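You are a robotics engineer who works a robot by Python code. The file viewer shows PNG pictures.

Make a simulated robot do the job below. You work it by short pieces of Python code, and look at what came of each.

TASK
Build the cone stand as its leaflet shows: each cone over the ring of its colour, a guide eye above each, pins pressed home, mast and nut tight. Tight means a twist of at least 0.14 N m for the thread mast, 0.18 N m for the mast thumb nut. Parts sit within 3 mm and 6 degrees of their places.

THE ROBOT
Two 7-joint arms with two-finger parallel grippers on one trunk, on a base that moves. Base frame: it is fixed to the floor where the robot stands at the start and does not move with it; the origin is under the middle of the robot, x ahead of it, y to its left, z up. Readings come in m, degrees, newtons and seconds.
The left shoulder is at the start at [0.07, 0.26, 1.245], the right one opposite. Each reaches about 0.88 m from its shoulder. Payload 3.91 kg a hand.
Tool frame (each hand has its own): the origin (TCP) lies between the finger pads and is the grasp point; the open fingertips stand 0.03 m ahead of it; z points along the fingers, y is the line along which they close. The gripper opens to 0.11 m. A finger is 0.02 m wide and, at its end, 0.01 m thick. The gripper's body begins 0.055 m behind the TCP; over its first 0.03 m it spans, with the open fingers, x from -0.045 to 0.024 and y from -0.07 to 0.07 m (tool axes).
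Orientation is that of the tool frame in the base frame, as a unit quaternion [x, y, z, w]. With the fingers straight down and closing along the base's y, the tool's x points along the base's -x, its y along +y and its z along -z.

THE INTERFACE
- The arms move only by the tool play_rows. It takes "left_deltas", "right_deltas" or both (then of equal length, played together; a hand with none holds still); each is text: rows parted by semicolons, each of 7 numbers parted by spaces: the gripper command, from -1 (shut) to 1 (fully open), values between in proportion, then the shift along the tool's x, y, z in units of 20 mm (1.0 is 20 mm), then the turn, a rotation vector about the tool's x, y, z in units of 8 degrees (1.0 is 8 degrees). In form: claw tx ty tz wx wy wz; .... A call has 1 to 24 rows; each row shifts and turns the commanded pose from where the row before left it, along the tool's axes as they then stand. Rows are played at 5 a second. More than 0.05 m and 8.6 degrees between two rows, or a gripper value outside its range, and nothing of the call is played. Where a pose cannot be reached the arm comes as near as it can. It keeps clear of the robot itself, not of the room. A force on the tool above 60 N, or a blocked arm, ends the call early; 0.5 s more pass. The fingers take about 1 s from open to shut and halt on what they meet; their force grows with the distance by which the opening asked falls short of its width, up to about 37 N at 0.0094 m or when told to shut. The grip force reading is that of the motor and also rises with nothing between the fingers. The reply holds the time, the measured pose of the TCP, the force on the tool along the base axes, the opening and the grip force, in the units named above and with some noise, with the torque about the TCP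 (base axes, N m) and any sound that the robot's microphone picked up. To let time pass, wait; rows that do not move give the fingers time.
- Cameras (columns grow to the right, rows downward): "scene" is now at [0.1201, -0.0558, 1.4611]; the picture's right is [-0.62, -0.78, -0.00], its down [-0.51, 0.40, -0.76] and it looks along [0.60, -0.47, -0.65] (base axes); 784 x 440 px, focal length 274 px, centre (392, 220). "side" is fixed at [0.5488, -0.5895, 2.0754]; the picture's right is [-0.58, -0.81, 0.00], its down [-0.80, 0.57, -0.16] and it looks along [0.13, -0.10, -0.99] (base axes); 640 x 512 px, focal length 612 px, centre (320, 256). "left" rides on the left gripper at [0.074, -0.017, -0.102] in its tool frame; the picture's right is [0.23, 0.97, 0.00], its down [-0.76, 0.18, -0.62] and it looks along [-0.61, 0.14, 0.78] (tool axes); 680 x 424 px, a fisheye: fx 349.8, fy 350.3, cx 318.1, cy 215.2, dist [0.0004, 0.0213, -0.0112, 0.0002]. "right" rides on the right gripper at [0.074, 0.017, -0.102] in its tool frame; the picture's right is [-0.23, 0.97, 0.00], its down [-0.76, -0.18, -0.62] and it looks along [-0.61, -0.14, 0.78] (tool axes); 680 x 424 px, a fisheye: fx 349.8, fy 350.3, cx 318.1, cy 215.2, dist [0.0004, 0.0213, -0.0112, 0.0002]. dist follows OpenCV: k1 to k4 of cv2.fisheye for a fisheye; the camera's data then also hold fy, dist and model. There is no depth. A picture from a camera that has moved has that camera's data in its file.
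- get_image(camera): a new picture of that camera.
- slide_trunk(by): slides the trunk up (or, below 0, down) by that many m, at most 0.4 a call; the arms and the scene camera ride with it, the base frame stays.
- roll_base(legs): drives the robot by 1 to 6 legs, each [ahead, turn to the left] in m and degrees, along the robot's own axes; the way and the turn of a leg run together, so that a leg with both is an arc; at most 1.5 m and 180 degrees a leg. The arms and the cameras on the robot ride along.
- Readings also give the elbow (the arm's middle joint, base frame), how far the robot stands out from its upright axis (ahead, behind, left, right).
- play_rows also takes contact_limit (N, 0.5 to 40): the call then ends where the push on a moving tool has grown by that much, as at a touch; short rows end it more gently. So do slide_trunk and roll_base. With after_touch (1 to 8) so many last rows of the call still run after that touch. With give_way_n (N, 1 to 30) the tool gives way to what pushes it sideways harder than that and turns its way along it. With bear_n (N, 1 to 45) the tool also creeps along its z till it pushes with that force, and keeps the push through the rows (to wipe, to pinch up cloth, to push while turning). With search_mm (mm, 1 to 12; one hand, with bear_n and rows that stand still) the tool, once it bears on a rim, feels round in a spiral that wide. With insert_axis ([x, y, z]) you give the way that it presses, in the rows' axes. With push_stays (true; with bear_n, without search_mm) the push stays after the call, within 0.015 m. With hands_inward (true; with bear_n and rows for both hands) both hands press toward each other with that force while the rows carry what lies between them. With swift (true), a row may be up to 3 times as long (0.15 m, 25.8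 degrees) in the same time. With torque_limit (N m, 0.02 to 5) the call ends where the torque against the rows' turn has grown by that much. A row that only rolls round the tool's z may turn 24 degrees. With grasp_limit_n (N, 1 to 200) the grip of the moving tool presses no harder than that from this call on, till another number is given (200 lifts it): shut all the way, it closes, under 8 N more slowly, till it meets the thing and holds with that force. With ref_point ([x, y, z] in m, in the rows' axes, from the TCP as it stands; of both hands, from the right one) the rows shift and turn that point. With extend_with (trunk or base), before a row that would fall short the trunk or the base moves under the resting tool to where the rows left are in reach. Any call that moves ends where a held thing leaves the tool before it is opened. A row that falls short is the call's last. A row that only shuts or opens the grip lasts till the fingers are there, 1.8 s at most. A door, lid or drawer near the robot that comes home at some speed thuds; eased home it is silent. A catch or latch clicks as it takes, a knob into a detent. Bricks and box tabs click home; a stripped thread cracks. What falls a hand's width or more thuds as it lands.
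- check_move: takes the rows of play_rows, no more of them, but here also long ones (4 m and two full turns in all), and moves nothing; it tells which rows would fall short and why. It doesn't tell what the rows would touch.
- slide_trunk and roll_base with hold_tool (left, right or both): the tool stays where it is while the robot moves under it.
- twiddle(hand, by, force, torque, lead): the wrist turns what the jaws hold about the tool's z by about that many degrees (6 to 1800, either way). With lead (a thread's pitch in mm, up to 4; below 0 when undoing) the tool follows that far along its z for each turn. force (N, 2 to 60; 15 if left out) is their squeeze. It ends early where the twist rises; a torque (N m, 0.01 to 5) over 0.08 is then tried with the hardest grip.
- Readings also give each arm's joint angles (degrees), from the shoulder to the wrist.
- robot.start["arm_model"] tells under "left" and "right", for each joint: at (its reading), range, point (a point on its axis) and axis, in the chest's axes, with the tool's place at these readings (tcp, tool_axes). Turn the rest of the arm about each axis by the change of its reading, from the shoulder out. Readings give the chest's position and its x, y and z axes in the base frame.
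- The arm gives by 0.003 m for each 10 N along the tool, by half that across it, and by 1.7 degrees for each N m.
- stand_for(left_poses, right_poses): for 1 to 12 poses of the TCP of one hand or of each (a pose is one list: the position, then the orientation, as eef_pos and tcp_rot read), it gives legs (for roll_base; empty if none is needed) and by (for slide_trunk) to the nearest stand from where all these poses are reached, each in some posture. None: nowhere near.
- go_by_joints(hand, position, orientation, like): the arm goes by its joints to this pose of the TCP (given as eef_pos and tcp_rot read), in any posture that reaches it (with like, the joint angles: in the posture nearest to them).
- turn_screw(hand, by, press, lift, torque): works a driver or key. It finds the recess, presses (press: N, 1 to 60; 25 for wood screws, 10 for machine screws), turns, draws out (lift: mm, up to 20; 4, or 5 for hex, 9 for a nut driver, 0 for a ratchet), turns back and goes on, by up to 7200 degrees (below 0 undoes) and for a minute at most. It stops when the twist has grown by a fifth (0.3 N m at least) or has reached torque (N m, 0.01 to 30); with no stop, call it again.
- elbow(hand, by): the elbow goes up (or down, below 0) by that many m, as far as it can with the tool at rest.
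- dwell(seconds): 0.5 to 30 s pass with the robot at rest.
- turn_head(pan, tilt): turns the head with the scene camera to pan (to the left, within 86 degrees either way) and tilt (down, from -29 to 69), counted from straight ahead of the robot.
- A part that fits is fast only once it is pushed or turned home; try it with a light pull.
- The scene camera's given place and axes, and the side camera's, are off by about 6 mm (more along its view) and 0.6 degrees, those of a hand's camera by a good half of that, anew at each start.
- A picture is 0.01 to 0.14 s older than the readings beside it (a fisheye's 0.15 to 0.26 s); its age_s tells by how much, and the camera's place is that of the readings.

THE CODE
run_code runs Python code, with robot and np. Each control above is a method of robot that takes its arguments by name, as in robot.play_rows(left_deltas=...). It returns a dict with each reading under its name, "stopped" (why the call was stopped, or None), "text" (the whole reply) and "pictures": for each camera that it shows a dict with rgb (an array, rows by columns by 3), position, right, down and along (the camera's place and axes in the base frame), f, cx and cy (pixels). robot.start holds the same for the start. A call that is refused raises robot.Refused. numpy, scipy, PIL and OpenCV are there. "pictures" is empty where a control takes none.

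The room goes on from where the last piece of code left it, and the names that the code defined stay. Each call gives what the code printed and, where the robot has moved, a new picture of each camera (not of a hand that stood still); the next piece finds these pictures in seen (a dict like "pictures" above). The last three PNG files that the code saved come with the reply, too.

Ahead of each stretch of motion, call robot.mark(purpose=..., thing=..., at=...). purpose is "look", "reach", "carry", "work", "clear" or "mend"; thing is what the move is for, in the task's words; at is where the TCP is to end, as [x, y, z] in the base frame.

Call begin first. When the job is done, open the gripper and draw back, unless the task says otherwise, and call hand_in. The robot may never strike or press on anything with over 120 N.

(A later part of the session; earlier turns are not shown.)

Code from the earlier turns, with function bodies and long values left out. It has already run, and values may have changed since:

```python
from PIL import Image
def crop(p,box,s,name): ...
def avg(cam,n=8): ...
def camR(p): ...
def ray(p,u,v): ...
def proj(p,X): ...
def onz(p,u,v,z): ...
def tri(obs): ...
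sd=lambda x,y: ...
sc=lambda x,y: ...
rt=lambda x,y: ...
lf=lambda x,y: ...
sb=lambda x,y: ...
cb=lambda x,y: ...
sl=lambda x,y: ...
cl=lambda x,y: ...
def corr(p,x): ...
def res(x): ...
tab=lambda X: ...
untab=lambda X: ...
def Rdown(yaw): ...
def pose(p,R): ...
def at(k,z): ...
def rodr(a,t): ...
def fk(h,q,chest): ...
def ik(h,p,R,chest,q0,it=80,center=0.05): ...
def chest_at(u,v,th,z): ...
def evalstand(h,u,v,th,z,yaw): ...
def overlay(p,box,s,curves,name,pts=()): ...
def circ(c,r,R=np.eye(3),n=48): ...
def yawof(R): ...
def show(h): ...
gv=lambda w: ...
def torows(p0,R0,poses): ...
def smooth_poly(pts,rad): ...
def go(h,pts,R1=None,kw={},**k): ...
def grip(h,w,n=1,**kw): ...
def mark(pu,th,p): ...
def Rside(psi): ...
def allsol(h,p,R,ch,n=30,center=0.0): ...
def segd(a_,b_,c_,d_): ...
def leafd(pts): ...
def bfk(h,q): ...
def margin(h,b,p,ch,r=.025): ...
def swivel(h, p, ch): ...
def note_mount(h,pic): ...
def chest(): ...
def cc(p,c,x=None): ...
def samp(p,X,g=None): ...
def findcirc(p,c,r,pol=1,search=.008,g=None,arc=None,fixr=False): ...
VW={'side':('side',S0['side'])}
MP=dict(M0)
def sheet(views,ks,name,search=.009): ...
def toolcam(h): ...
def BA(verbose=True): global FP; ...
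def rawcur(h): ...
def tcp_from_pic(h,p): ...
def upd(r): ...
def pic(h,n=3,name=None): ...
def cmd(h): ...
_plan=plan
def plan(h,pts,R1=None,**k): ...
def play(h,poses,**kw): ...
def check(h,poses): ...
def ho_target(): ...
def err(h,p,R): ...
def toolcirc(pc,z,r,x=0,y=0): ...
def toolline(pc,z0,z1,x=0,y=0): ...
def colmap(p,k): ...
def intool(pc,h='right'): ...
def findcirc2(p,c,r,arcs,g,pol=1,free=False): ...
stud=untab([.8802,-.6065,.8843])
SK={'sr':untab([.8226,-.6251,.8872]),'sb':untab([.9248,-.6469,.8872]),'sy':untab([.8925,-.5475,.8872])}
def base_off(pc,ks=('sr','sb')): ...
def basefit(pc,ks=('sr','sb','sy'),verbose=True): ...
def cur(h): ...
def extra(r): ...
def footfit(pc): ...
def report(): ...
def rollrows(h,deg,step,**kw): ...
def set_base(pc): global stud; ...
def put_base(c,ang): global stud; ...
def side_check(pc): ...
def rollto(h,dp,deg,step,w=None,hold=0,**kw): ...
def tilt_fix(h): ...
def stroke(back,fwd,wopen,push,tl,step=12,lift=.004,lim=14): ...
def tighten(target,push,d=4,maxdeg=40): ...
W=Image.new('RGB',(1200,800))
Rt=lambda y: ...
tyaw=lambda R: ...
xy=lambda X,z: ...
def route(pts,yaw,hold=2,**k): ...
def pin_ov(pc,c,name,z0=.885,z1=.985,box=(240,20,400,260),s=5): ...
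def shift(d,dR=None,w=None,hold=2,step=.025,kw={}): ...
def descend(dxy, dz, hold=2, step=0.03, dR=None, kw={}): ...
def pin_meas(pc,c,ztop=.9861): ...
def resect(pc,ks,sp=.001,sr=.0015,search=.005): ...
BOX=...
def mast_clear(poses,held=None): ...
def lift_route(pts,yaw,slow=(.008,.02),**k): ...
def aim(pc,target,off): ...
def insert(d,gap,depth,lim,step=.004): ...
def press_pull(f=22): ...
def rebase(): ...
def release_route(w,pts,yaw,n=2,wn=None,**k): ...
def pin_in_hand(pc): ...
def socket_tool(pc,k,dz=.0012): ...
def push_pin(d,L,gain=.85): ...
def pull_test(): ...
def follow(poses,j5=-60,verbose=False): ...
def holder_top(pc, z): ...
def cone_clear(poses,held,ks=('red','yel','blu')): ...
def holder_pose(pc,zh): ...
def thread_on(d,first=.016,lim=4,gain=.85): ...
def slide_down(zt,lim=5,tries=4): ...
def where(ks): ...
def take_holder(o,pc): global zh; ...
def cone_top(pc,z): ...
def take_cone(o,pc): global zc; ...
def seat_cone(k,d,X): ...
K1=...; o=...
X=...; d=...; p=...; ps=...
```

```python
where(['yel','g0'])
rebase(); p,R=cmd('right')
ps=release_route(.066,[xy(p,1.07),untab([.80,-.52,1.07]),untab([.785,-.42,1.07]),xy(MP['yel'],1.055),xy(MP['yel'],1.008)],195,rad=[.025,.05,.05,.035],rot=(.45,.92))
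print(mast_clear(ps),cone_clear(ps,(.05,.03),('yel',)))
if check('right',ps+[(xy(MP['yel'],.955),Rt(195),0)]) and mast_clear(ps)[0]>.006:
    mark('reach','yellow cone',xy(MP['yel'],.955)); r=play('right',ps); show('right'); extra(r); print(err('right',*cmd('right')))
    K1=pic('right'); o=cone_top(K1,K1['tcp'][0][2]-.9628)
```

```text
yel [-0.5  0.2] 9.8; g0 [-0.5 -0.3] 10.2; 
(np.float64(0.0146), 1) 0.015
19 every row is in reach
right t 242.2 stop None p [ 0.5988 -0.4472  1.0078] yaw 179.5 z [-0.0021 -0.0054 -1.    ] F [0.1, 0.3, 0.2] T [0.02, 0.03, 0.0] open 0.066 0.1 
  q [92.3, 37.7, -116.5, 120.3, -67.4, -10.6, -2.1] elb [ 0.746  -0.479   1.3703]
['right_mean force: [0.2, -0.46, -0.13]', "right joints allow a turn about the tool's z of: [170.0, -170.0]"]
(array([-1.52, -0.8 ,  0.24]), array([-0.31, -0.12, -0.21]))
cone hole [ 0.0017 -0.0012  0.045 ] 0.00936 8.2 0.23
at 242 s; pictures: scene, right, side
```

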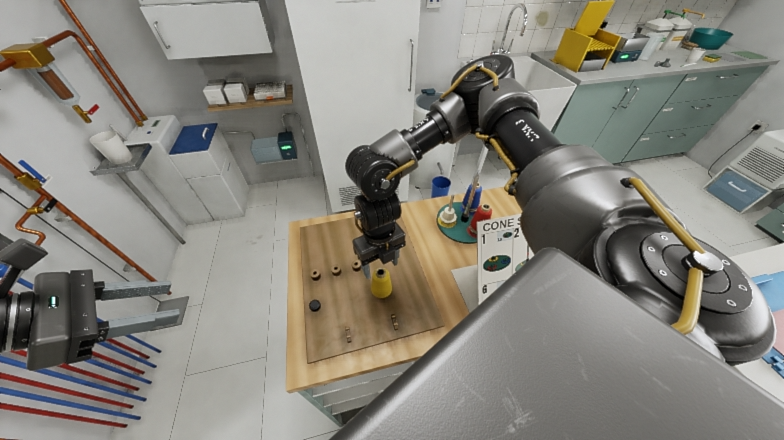

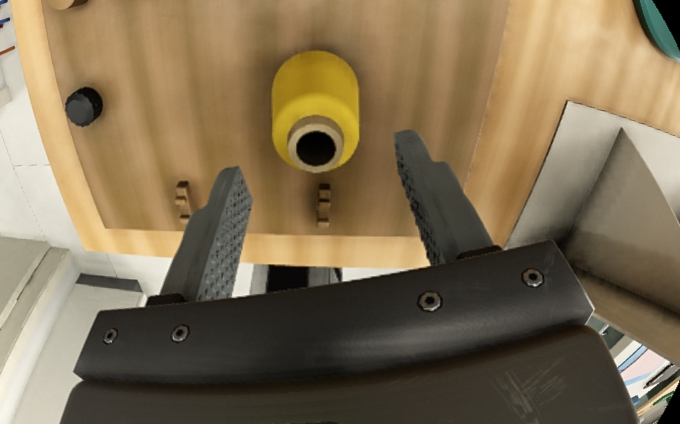

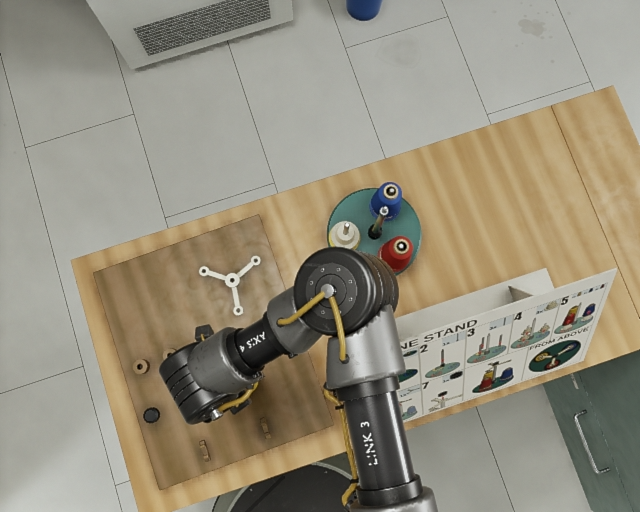

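```python
if take_cone(o,K1):
    p,R=cmd('right')
    ps=lift_route([xy(p,1.03),untab([.86,-.45,1.10]),xy(SK['sy'],1.108),xy(SK['sy'],1.094)],218,slow=(.01,),rad=[.05,.06,.012],hold=2,rot=(.2,.8))
    print(mast_clear(ps,(.03,.09)))
    if check('right',ps) and min(mast_clear(ps,(.03,.09)))>.006:
        mark('carry','yellow cone',xy(SK['sy'],.984)); r=play('right',ps); show('right'); extra(r)
        K2=pic('right'); X=cone_top(K2,zc); d=aim(K2,xy(SK['sy'],.994),X+[0,0,.097]); b=basefit(K2)
        if 'sy' in b and np.linalg.norm((b['sy']-SK['sy'])[:2])<.004 and np.linalg.norm(d[:2])<.007 and np.linalg.norm(X[:2])<.004 and not r['stopped']:
            K3=seat_cone('sy',d,X)
```

```text
cone hole [ 0.0032 -0.0017 -0.0066] 0.00886 5.9 0.21
right t 244.6 stop None p [ 0.6002 -0.4498  0.9559] yaw 179.5 z [-0.0013 -0.0047 -1.    ] F [0.1, 0.0, 0.9] T [0.01, 0.02, 0.01] open 0.0466 17.9 
  q [86.1, 36.6, -118.8, 114.2, -62.5, -15.1, -7.4] elb [ 0.7469 -0.4734  1.3336]
['right_mean force: [0.0, 0.21, 0.25]', "right joints allow a turn about the tool's z of: [180.0, -170.0]"]
(np.float64(0.027), np.float64(0.023))
15 every row is in reach
right t 247.9 stop None p [ 0.7133 -0.7704  1.0928] yaw -157.5 z [-0.0034  0.0028 -1.    ] F [0.0, -1.8, -0.4] T [-0.01, 0.0, 0.05] open 0.0466 17.2 
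  q [109.1, 61.9, -126.7, 75.8, -73.0, 13.4, -92.2] elb [ 0.6791 -0.6273  1.4149]
['right_mean force: [-0.08, -0.32, -0.69]', "right joints allow a turn about the tool's z of: [270.0, -80.0]"]
cone hole [-0.001   0.0001 -0.0069] 0.00938 6.9 0.2
aim [-2.8  0.4 -8.6]
sb 48 [ 0.9251 -0.6456  0.8732] 0.0311 0.74
sy 39 [ 0.8918 -0.5468  0.8732] 0.0311 0.4
right t 249.3 stop None p [ 0.7088 -0.7707  1.0215] yaw -157.5 z [-0.003   0.0022 -1.    ] F [0.4, 0.2, -0.6] T [0.02, 0.03, 0.02] open 0.0466 17.3 
  q [98.7, 61.4, -126.0, 74.1, -63.7, 11.6, -91.1] elb [ 0.6856 -0.6247  1.3848]
left over [  1.3724   1.9355 -37.3209]
right t 251.8 stop stopped in row 10 (right hand): the force on the tool changed by as much as was asked; the commanded pose now lies on the row's line, as far along as the tool got p [ 0.709  -0.7693  0.9836] yaw -157.5 z [-0.0029  0.0041 -1.    ] F [0.9, 1.0, 0.4] T [0.06, -0.1, -0.01] open 0.0466 16.6 
  q [92.7, 59.9, -125.4, 71.3, -58.7, 11.6, -91.0] elb [ 0.6918 -0.6129  1.3624]
["right joints allow a turn about the tool's z of: [280.0, -90.0]", "stopped in row 10 (right hand): the force on the tool changed by as much as was asked; the commanded pose now lies on the row's line, as far along as the tool got"]
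bottom z 0.893486368180314
cone hole [-0.001   0.0001 -0.0069] 0.00938 6.9 0.2
at 252 s; pictures: scene, right, side, a.png
```

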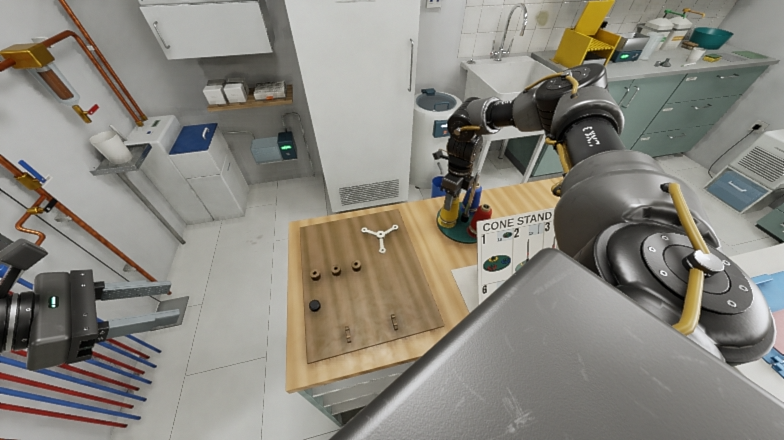

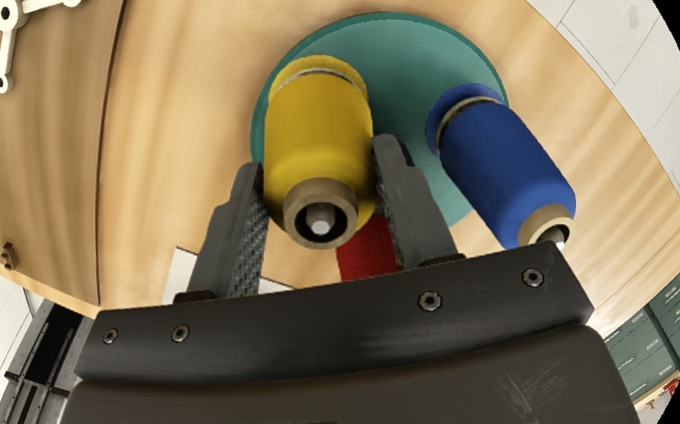

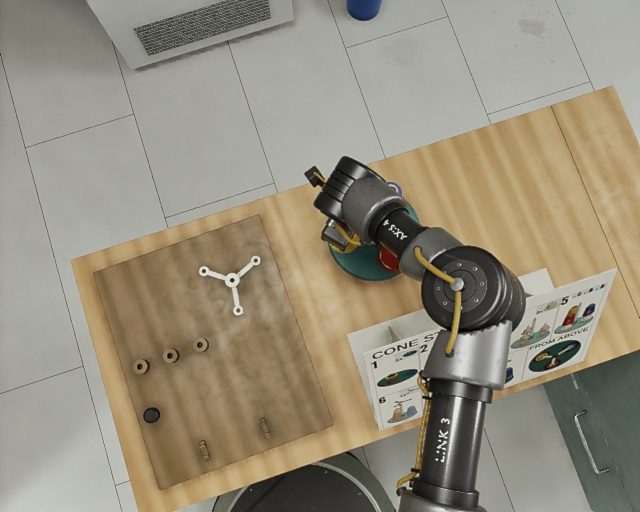

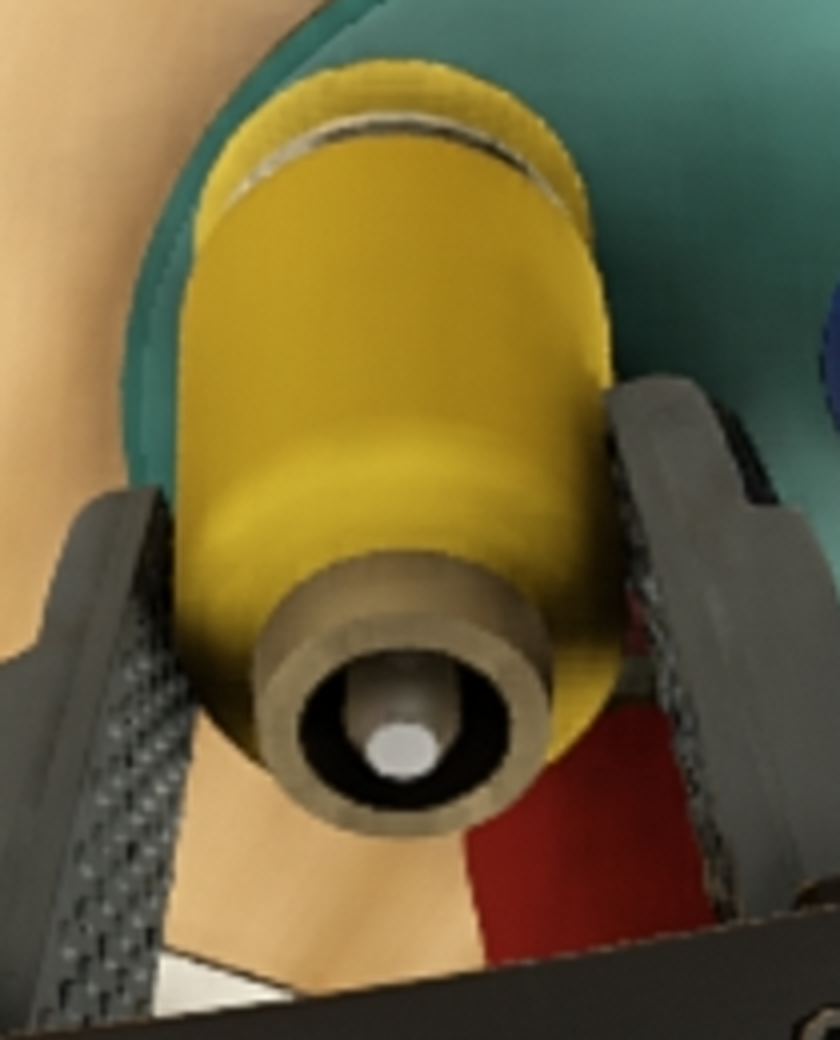

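```python
import inspect
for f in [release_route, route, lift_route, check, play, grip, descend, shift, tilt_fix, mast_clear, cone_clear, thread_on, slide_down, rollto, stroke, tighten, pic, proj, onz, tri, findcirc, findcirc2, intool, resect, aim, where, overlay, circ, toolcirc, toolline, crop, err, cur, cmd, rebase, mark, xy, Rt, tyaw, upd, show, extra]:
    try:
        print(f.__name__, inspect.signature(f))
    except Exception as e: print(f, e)
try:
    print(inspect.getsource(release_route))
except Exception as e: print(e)
print(cur('right'))
print(where(['g0','g1','g2','g3','nut']))
```

```text
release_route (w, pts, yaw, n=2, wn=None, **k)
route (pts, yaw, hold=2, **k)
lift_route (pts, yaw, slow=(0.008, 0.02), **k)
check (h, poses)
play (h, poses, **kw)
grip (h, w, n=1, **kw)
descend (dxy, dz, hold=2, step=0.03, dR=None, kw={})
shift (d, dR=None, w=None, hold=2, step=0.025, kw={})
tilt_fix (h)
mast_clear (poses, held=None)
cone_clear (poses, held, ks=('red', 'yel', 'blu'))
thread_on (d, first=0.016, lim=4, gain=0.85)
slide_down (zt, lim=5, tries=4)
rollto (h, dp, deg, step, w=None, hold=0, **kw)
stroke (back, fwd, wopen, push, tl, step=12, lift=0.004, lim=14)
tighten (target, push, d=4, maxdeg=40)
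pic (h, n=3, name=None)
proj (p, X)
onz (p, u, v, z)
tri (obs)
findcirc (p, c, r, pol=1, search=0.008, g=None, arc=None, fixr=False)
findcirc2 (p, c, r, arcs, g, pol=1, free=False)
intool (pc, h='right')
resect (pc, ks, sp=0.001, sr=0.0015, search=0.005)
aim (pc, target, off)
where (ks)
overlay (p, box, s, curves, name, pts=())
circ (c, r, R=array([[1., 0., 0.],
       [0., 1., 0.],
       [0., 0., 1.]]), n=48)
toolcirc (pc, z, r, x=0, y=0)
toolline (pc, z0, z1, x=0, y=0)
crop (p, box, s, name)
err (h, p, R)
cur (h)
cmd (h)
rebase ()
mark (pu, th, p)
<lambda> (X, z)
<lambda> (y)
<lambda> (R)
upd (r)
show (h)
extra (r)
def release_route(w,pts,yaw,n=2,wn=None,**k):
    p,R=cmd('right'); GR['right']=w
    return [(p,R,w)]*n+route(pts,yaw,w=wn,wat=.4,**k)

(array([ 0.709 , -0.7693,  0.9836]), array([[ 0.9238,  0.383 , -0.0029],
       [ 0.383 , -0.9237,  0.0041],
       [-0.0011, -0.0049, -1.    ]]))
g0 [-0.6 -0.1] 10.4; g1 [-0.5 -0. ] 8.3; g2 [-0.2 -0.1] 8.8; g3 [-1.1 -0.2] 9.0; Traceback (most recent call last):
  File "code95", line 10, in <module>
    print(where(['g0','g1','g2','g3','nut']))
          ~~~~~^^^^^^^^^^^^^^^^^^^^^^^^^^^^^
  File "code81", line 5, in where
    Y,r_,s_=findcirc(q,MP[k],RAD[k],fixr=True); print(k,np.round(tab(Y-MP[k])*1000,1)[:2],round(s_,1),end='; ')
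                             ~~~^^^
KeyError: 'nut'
at 252 s; pictures: none, as the robot has not moved
```

```python
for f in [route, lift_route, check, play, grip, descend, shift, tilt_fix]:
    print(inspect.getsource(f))
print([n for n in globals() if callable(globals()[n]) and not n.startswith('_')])
print(BOX)
qs=pic('scene'); qd=pic('side')
for q,n in [(qs,'a.png'),(qd,'b.png')]:
    u=proj(q,MP['g0']); print(u)
    b=(int(u[0]-45),int(u[1]-40),int(u[0]+45),int(u[1]+40)); crop(q,b,9,n)
Image.fromarray(qs['rgb']).resize((1568,880)).save('c.png')
```

```text
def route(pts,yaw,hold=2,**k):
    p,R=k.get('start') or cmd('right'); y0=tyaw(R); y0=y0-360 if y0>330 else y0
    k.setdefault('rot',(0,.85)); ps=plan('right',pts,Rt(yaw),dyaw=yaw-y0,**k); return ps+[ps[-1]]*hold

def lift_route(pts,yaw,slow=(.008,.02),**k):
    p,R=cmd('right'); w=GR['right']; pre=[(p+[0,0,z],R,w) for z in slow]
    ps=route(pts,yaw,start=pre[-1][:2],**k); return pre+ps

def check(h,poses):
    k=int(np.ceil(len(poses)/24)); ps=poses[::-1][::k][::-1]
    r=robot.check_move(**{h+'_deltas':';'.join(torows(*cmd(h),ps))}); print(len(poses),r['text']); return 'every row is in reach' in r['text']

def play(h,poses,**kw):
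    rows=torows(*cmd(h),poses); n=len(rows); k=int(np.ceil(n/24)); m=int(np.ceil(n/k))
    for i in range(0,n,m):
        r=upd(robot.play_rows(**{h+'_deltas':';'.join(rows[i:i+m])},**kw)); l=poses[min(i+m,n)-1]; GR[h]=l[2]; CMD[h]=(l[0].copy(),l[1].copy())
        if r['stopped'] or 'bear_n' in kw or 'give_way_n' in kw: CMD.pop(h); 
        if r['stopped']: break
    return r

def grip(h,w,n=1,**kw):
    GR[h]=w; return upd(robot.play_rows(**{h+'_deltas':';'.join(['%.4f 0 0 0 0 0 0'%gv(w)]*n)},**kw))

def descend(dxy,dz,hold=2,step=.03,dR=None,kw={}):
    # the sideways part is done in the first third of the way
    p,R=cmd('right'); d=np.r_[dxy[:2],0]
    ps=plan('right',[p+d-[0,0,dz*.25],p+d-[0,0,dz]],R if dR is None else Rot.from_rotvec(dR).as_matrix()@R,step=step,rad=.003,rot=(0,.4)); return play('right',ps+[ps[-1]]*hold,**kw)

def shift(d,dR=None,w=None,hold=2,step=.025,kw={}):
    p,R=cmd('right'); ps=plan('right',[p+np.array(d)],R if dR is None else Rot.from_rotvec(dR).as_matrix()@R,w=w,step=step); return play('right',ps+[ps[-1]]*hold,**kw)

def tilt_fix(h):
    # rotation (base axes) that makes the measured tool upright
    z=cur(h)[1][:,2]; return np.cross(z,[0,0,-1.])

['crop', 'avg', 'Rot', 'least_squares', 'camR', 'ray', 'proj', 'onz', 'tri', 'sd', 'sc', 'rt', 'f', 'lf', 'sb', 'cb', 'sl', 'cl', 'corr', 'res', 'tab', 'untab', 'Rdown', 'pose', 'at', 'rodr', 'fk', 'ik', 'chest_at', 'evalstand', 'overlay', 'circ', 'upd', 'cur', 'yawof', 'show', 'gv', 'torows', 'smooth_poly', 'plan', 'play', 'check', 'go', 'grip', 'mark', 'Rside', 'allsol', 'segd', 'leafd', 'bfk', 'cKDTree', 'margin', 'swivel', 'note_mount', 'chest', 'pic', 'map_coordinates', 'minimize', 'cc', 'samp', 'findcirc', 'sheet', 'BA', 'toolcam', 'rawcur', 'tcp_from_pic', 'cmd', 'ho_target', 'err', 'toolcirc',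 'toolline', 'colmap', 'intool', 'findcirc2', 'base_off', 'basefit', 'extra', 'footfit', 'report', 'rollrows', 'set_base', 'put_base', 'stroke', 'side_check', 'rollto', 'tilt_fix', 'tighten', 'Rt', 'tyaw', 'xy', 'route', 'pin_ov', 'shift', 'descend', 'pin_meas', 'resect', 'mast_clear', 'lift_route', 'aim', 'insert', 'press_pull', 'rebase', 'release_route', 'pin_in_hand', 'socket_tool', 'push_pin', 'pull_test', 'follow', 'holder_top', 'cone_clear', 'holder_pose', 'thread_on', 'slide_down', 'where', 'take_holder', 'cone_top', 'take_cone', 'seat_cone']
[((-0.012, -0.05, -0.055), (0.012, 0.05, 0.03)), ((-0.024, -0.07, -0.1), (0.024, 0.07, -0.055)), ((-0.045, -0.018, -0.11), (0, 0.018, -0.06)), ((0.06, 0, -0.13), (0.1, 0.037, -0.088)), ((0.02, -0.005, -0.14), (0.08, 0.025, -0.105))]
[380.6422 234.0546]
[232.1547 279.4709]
at 252 s; pictures: a.png, b.png, c.png
```

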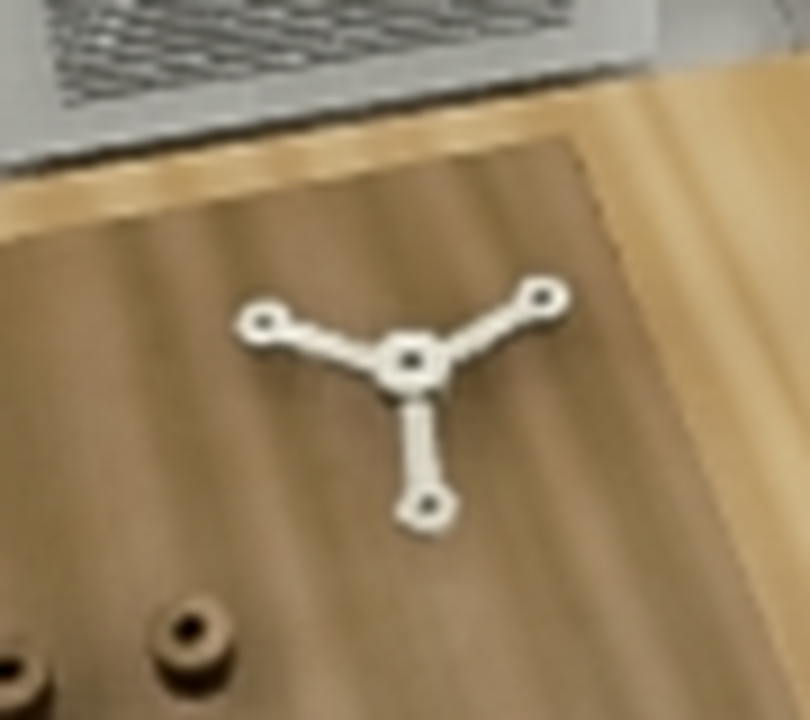

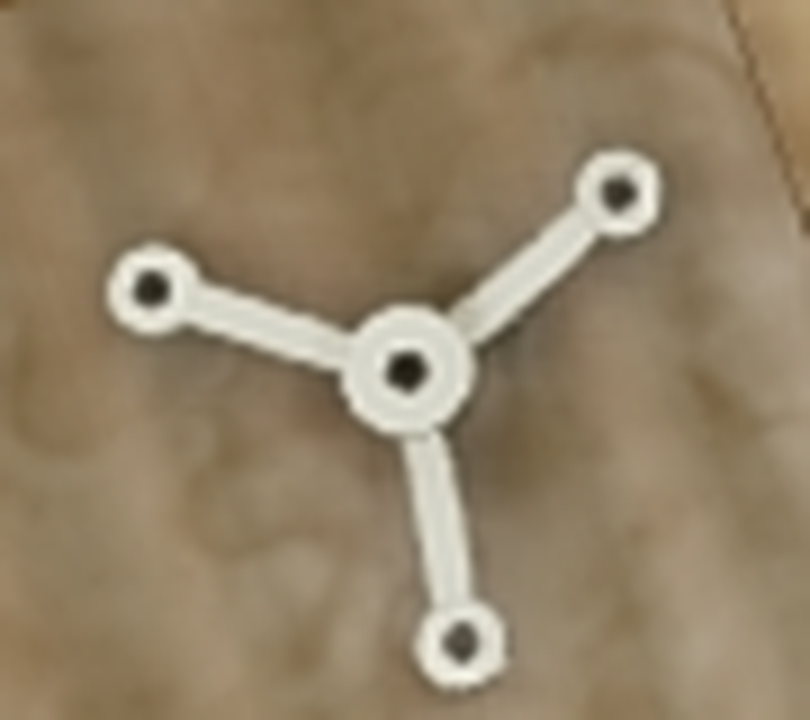

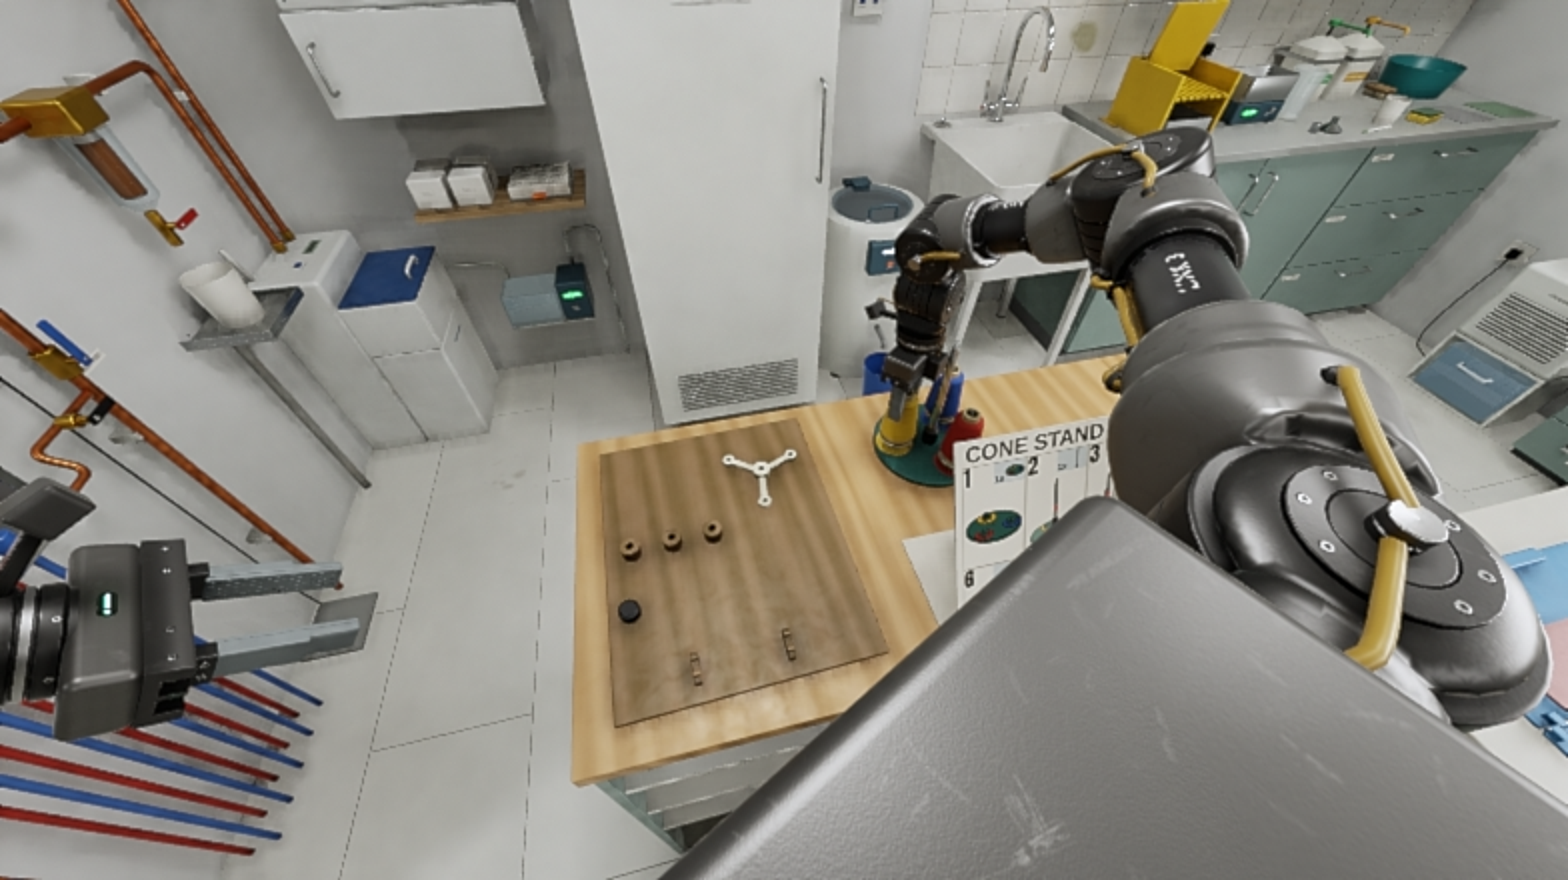

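```python
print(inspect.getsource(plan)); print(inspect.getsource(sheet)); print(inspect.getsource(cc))
for k,(h,p) in VW.items():
    try:
        q=cc(p,h); u=proj(q,MP['g0']); print(k,h,np.round(u),round(np.linalg.norm(q['position']-MP['g0']),3), '| mast',np.round(proj(q,xy(stud,1.075))),round(np.linalg.norm(q['position']-xy(stud,1.075)),3))
    except Exception as e: print(k,e)
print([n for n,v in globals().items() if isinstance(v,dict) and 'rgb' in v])
import os; print(sorted(os.listdir('.')), os.getcwd())
```

```text
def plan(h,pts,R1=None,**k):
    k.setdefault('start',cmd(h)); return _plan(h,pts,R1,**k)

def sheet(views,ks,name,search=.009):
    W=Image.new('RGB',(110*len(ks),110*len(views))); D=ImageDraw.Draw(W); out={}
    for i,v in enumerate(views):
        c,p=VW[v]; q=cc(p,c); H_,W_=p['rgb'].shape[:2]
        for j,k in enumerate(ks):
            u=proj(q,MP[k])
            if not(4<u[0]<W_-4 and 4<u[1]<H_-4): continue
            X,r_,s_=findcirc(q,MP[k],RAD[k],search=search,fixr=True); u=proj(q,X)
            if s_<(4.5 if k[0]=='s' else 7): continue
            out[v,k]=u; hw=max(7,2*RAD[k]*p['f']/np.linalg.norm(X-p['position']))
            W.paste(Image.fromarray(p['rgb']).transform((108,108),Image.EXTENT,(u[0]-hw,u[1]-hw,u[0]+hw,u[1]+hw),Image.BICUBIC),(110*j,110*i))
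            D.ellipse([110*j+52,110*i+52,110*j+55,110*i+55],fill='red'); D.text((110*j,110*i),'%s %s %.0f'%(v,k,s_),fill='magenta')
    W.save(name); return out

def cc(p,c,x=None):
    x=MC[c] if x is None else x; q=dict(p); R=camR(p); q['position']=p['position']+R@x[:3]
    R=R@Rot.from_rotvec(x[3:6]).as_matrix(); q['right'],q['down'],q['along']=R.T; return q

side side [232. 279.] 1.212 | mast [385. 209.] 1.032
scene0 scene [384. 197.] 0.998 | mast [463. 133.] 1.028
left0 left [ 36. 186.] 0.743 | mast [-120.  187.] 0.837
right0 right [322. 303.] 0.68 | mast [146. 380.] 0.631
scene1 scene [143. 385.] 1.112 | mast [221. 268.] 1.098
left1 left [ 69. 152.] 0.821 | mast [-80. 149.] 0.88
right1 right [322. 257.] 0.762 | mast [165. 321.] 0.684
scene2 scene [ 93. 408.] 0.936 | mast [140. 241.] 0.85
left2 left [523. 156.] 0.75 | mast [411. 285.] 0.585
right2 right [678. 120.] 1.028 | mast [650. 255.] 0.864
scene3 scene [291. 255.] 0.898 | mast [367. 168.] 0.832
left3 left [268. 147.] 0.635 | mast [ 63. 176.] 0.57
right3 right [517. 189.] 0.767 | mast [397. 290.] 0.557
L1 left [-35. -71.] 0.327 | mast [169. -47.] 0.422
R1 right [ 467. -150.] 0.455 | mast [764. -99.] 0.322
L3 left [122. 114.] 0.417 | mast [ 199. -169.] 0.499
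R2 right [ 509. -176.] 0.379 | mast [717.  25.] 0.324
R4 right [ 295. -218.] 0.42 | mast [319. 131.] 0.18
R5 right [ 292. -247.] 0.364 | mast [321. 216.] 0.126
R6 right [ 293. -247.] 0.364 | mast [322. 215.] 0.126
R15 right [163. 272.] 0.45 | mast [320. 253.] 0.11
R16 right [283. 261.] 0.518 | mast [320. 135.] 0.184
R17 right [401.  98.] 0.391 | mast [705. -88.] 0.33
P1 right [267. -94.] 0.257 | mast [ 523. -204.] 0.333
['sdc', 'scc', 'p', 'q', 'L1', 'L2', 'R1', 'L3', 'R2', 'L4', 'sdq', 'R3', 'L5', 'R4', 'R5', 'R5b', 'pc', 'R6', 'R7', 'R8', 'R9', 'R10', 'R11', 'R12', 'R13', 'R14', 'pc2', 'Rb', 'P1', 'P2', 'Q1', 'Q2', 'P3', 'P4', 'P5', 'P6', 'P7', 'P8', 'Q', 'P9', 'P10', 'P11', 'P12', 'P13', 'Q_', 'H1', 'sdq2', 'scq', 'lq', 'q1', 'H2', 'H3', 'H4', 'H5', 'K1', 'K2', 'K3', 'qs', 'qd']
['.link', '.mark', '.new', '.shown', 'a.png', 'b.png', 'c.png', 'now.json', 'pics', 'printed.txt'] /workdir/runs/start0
at 252 s; pictures: none, as the robot has not moved
```

```python
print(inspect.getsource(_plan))
c_=[]
for n in ['L1','L2','L3','L4','L5','R15','R17','P1','P2','Q1','Q2','P3','P4','P5','P6','P7','P8','P9','P10','P11','P12','P13','H1','H2','H3','H4','H5','K1','K2','K3','lq']:
    q=globals()[n]; u=proj(q,MP['g0']); d=np.linalg.norm(q['position']-MP['g0'])
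    if 10<u[0]<670 and 10<u[1]<414: c_.append((d,n,u))
c_.sort(key=lambda x:x[0]); print([(round(d,2),n,np.round(u)) for d,n,u in c_])
W=Image.new('RGB',(1500,1000))
for i,(d,n,u) in enumerate(c_[:6]):
    hw=.085*350/d
    W.paste(Image.fromarray(globals()[n]['rgb']).transform((500,500),Image.EXTENT,(u[0]-hw,u[1]-hw,u[0]+hw,u[1]+hw),Image.BICUBIC),(500*(i%3),500*(i//3)))
W.save('a.png')
u=proj(R15,xy(stud,1.075)); crop(R15,(int(u[0]-70),int(u[1]-60),int(u[0]+70),int(u[1]+60)),6,'b.png')
crop(VW['left2'][1],(0,0,680,424),2,'c.png')
```

```text
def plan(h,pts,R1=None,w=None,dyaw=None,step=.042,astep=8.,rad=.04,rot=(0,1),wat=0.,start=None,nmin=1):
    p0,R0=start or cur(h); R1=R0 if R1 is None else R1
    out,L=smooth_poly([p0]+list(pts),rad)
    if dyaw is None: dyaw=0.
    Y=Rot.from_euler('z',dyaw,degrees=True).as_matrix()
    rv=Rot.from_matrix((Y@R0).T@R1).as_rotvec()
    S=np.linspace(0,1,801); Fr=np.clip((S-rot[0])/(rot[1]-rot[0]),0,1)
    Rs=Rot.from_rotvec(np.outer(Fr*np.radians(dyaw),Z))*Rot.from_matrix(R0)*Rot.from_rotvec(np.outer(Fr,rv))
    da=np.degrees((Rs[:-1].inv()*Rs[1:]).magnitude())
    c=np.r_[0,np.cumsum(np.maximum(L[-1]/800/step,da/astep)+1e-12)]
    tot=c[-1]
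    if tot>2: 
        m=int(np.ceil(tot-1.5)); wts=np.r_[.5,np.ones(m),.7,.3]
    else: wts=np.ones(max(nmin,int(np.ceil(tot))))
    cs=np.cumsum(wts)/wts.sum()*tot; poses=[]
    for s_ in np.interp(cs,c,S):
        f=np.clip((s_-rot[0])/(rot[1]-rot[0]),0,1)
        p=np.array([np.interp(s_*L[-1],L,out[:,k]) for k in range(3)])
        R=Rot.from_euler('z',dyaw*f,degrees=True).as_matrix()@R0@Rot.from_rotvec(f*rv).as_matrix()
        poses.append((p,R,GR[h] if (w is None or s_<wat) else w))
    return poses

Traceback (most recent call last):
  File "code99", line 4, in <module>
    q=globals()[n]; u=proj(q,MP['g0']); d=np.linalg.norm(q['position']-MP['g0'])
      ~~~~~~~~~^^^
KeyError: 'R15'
at 252 s; pictures: none, as the robot has not moved
```

```python
AP={n:globals()[n] for n in ['L1','L2','L3','L4','L5','P1','P2','Q1','Q2','P3','P4','P5','P6','P7','P8','P9','P10','P11','P12','P13','H1','H2','H3','H4','H5','K1','K2','K3','lq']}
c_=[]
for n,q in AP.items():
    u=proj(q,MP['g0']); d=np.linalg.norm(q['position']-MP['g0'])
    if 10<u[0]<670 and 10<u[1]<414: c_.append((d,n,u))
c_.sort(key=lambda x:x[0]); print([(round(d,2),n,np.round(u)) for d,n,u in c_])
W=Image.new('RGB',(1500,1000))
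for i,(d,n,u) in enumerate(c_[:6]):
    hw=.085*350/d
    W.paste(Image.fromarray(AP[n]['rgb']).transform((500,500),Image.EXTENT,(u[0]-hw,u[1]-hw,u[0]+hw,u[1]+hw),Image.BICUBIC),(500*(i%3),500*(i//3)))
W.save('a.png')
q=cc(VW['R15'][1],'right'); u=proj(q,xy(stud,1.075)); crop(q,(int(u[0]-70),int(u[1]-60),int(u[0]+70),int(u[1]+60)),6,'b.png')
crop(VW['scene2'][1],(200,100,600,440),3.5,'c.png')
```

```text
[(np.float64(0.22), 'H1', array([600.,  29.])), (np.float64(0.41), 'P10', array([ 22., 232.])), (np.float64(0.42), 'L3', array([122., 114.])), (np.float64(0.42), 'L4', array([122., 114.])), (np.float64(0.42), 'P9', array([ 32., 217.])), (np.float64(0.42), 'P11', array([ 35., 216.])), (np.float64(0.45), 'H5', array([365., 397.])), (np.float64(0.46), 'P6', array([362., 369.])), (np.float64(0.46), 'P7', array([362., 369.])), (np.float64(0.47), 'P4', array([363., 358.])), (np.float64(0.47), 'P5', array([361., 359.])), (np.float64(0.48), 'P3', array([359., 346.])), (np.float64(0.5), 'H3', array([358., 324.])), (np.float64(0.55), 'L5', array([170.,  75.]))]
at 252 s; pictures: a.png, b.png, c.png
```

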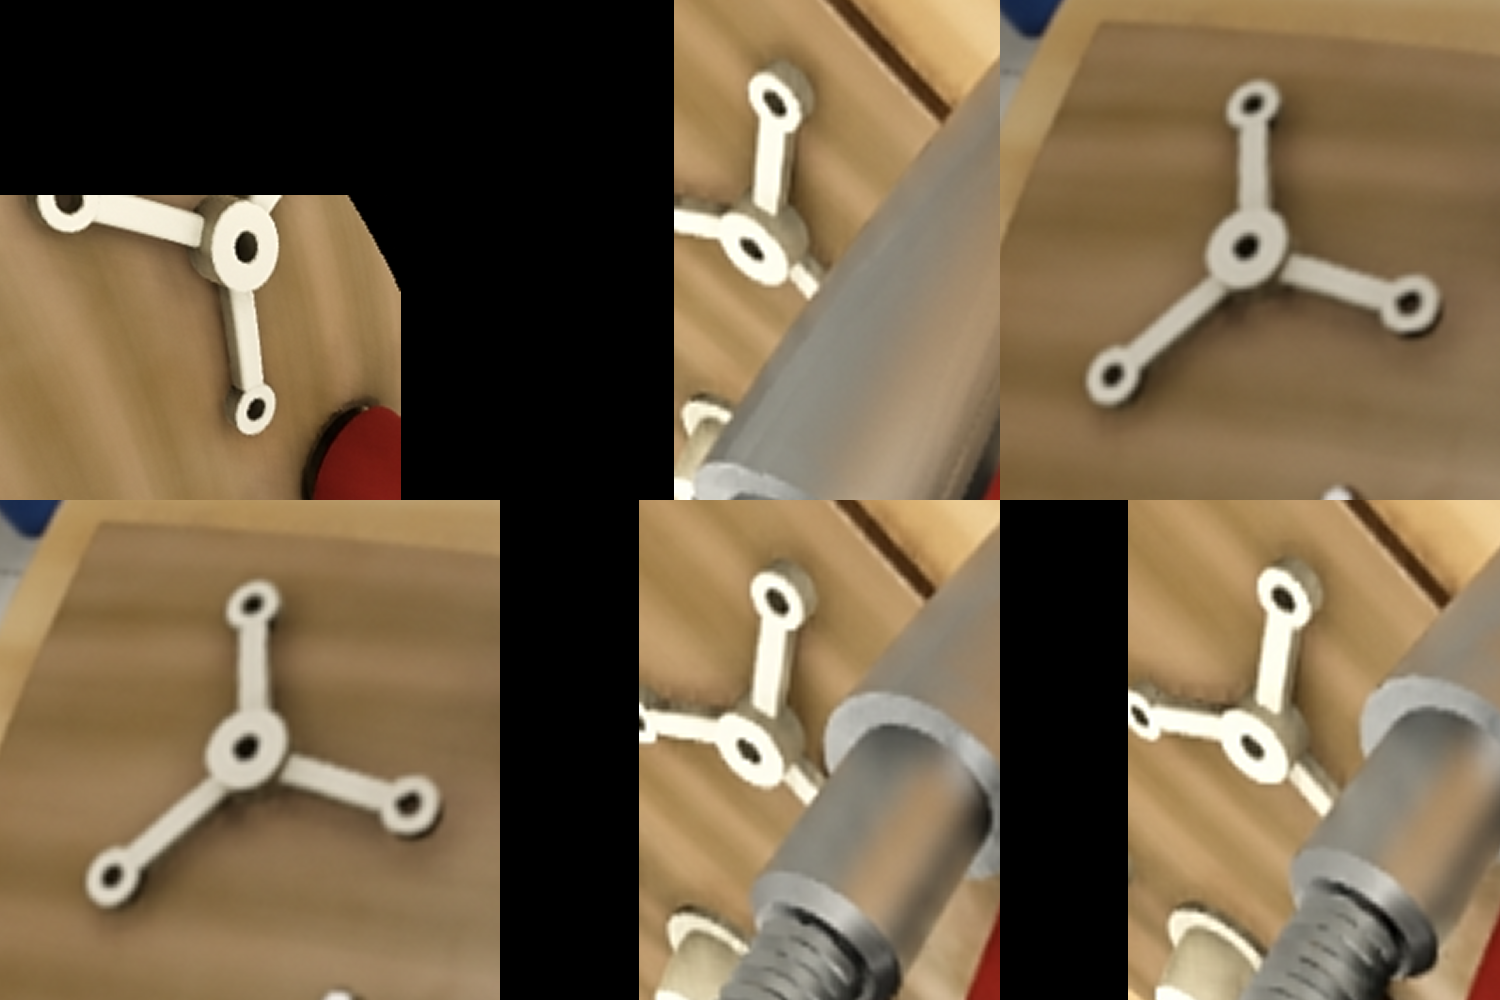

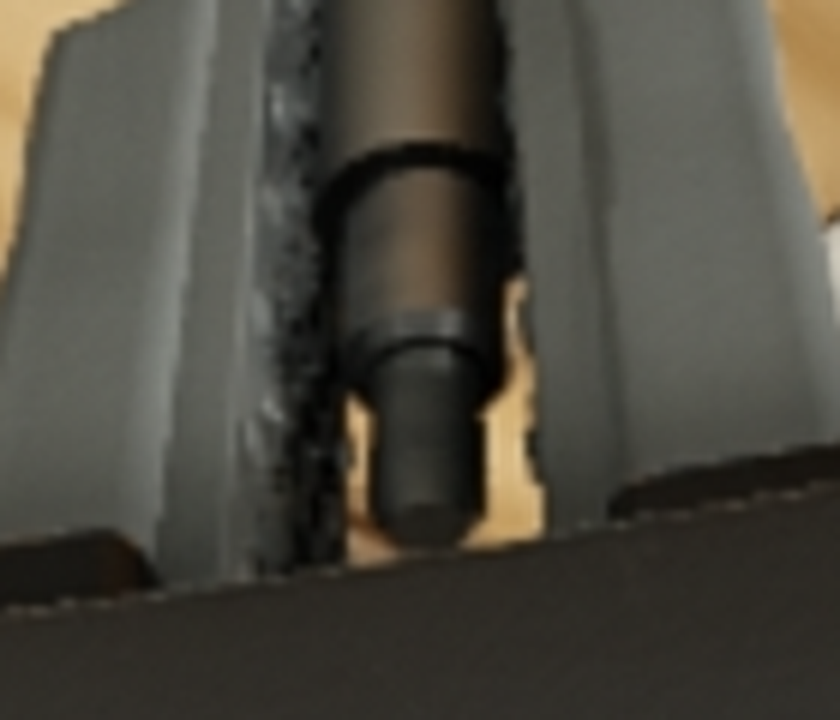

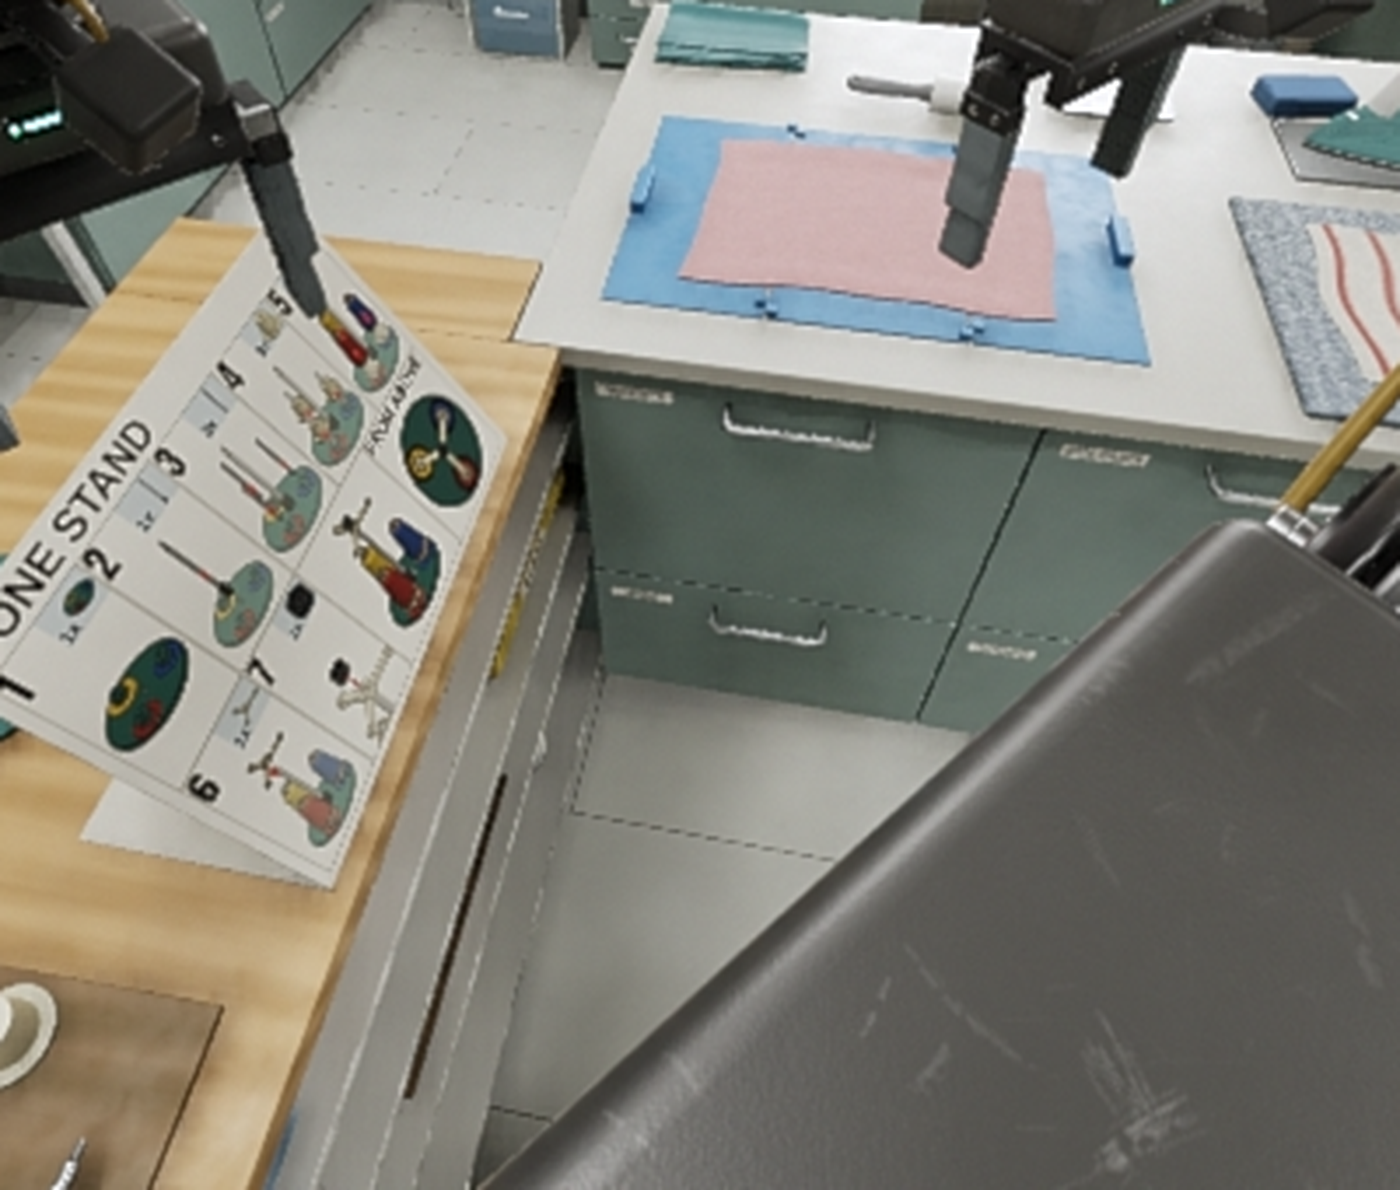

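```python
rebase(); p,R=cmd('right')
tg=xy(MP['g0'],.926)
ps=release_route(.066,[xy(p,1.07),untab([.89,-.43,1.06]),xy(tg,.99),tg],171.5,wn=.044,rad=.035)
print(mast_clear(ps), [np.round(tab(x[0]),3).tolist() for x in ps])
if check('right',ps):
    mark('clear','yellow cone',ps[4][0]); 
    mark('reach','guide',tg)
    r=play('right',ps); show('right'); extra(r)
    G1=pic('right'); Image.fromarray(G1['rgb']).resize((1360,848),Image.LANCZOS).save('a.png')
```

```text
(np.float64(0.0103), 1) [[0.891, -0.548, 0.983], [0.891, -0.548, 0.983], [0.891, -0.548, 1.004], [0.891, -0.548, 1.044], [0.891, -0.519, 1.067], [0.89, -0.479, 1.064], [0.89, -0.439, 1.058], [0.889, -0.401, 1.043], [0.888, -0.366, 1.022], [0.887, -0.332, 1.001], [0.887, -0.312, 0.967], [0.887, -0.311, 0.938], [0.887, -0.311, 0.926], [0.887, -0.311, 0.926], [0.887, -0.311, 0.926]]
15 every row is in reach
right t 255.1 stop None p [ 0.7708 -0.5413  0.9244] yaw 155.4 z [ 0.0033 -0.0061 -1.    ] F [-0.8, 0.7, -0.3] T [0.01, 0.0, -0.01] open 0.0454 0.0 
  q [80.3, 35.2, -112.1, 67.4, -61.4, 2.5, -23.6] elb [ 0.7441 -0.4635  1.3024]
['right_mean force: [0.51, -0.03, -0.21]', "right joints allow a turn about the tool's z of: [210.0, -160.0]"]
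at 255 s; pictures: scene, right, side, a.png
```

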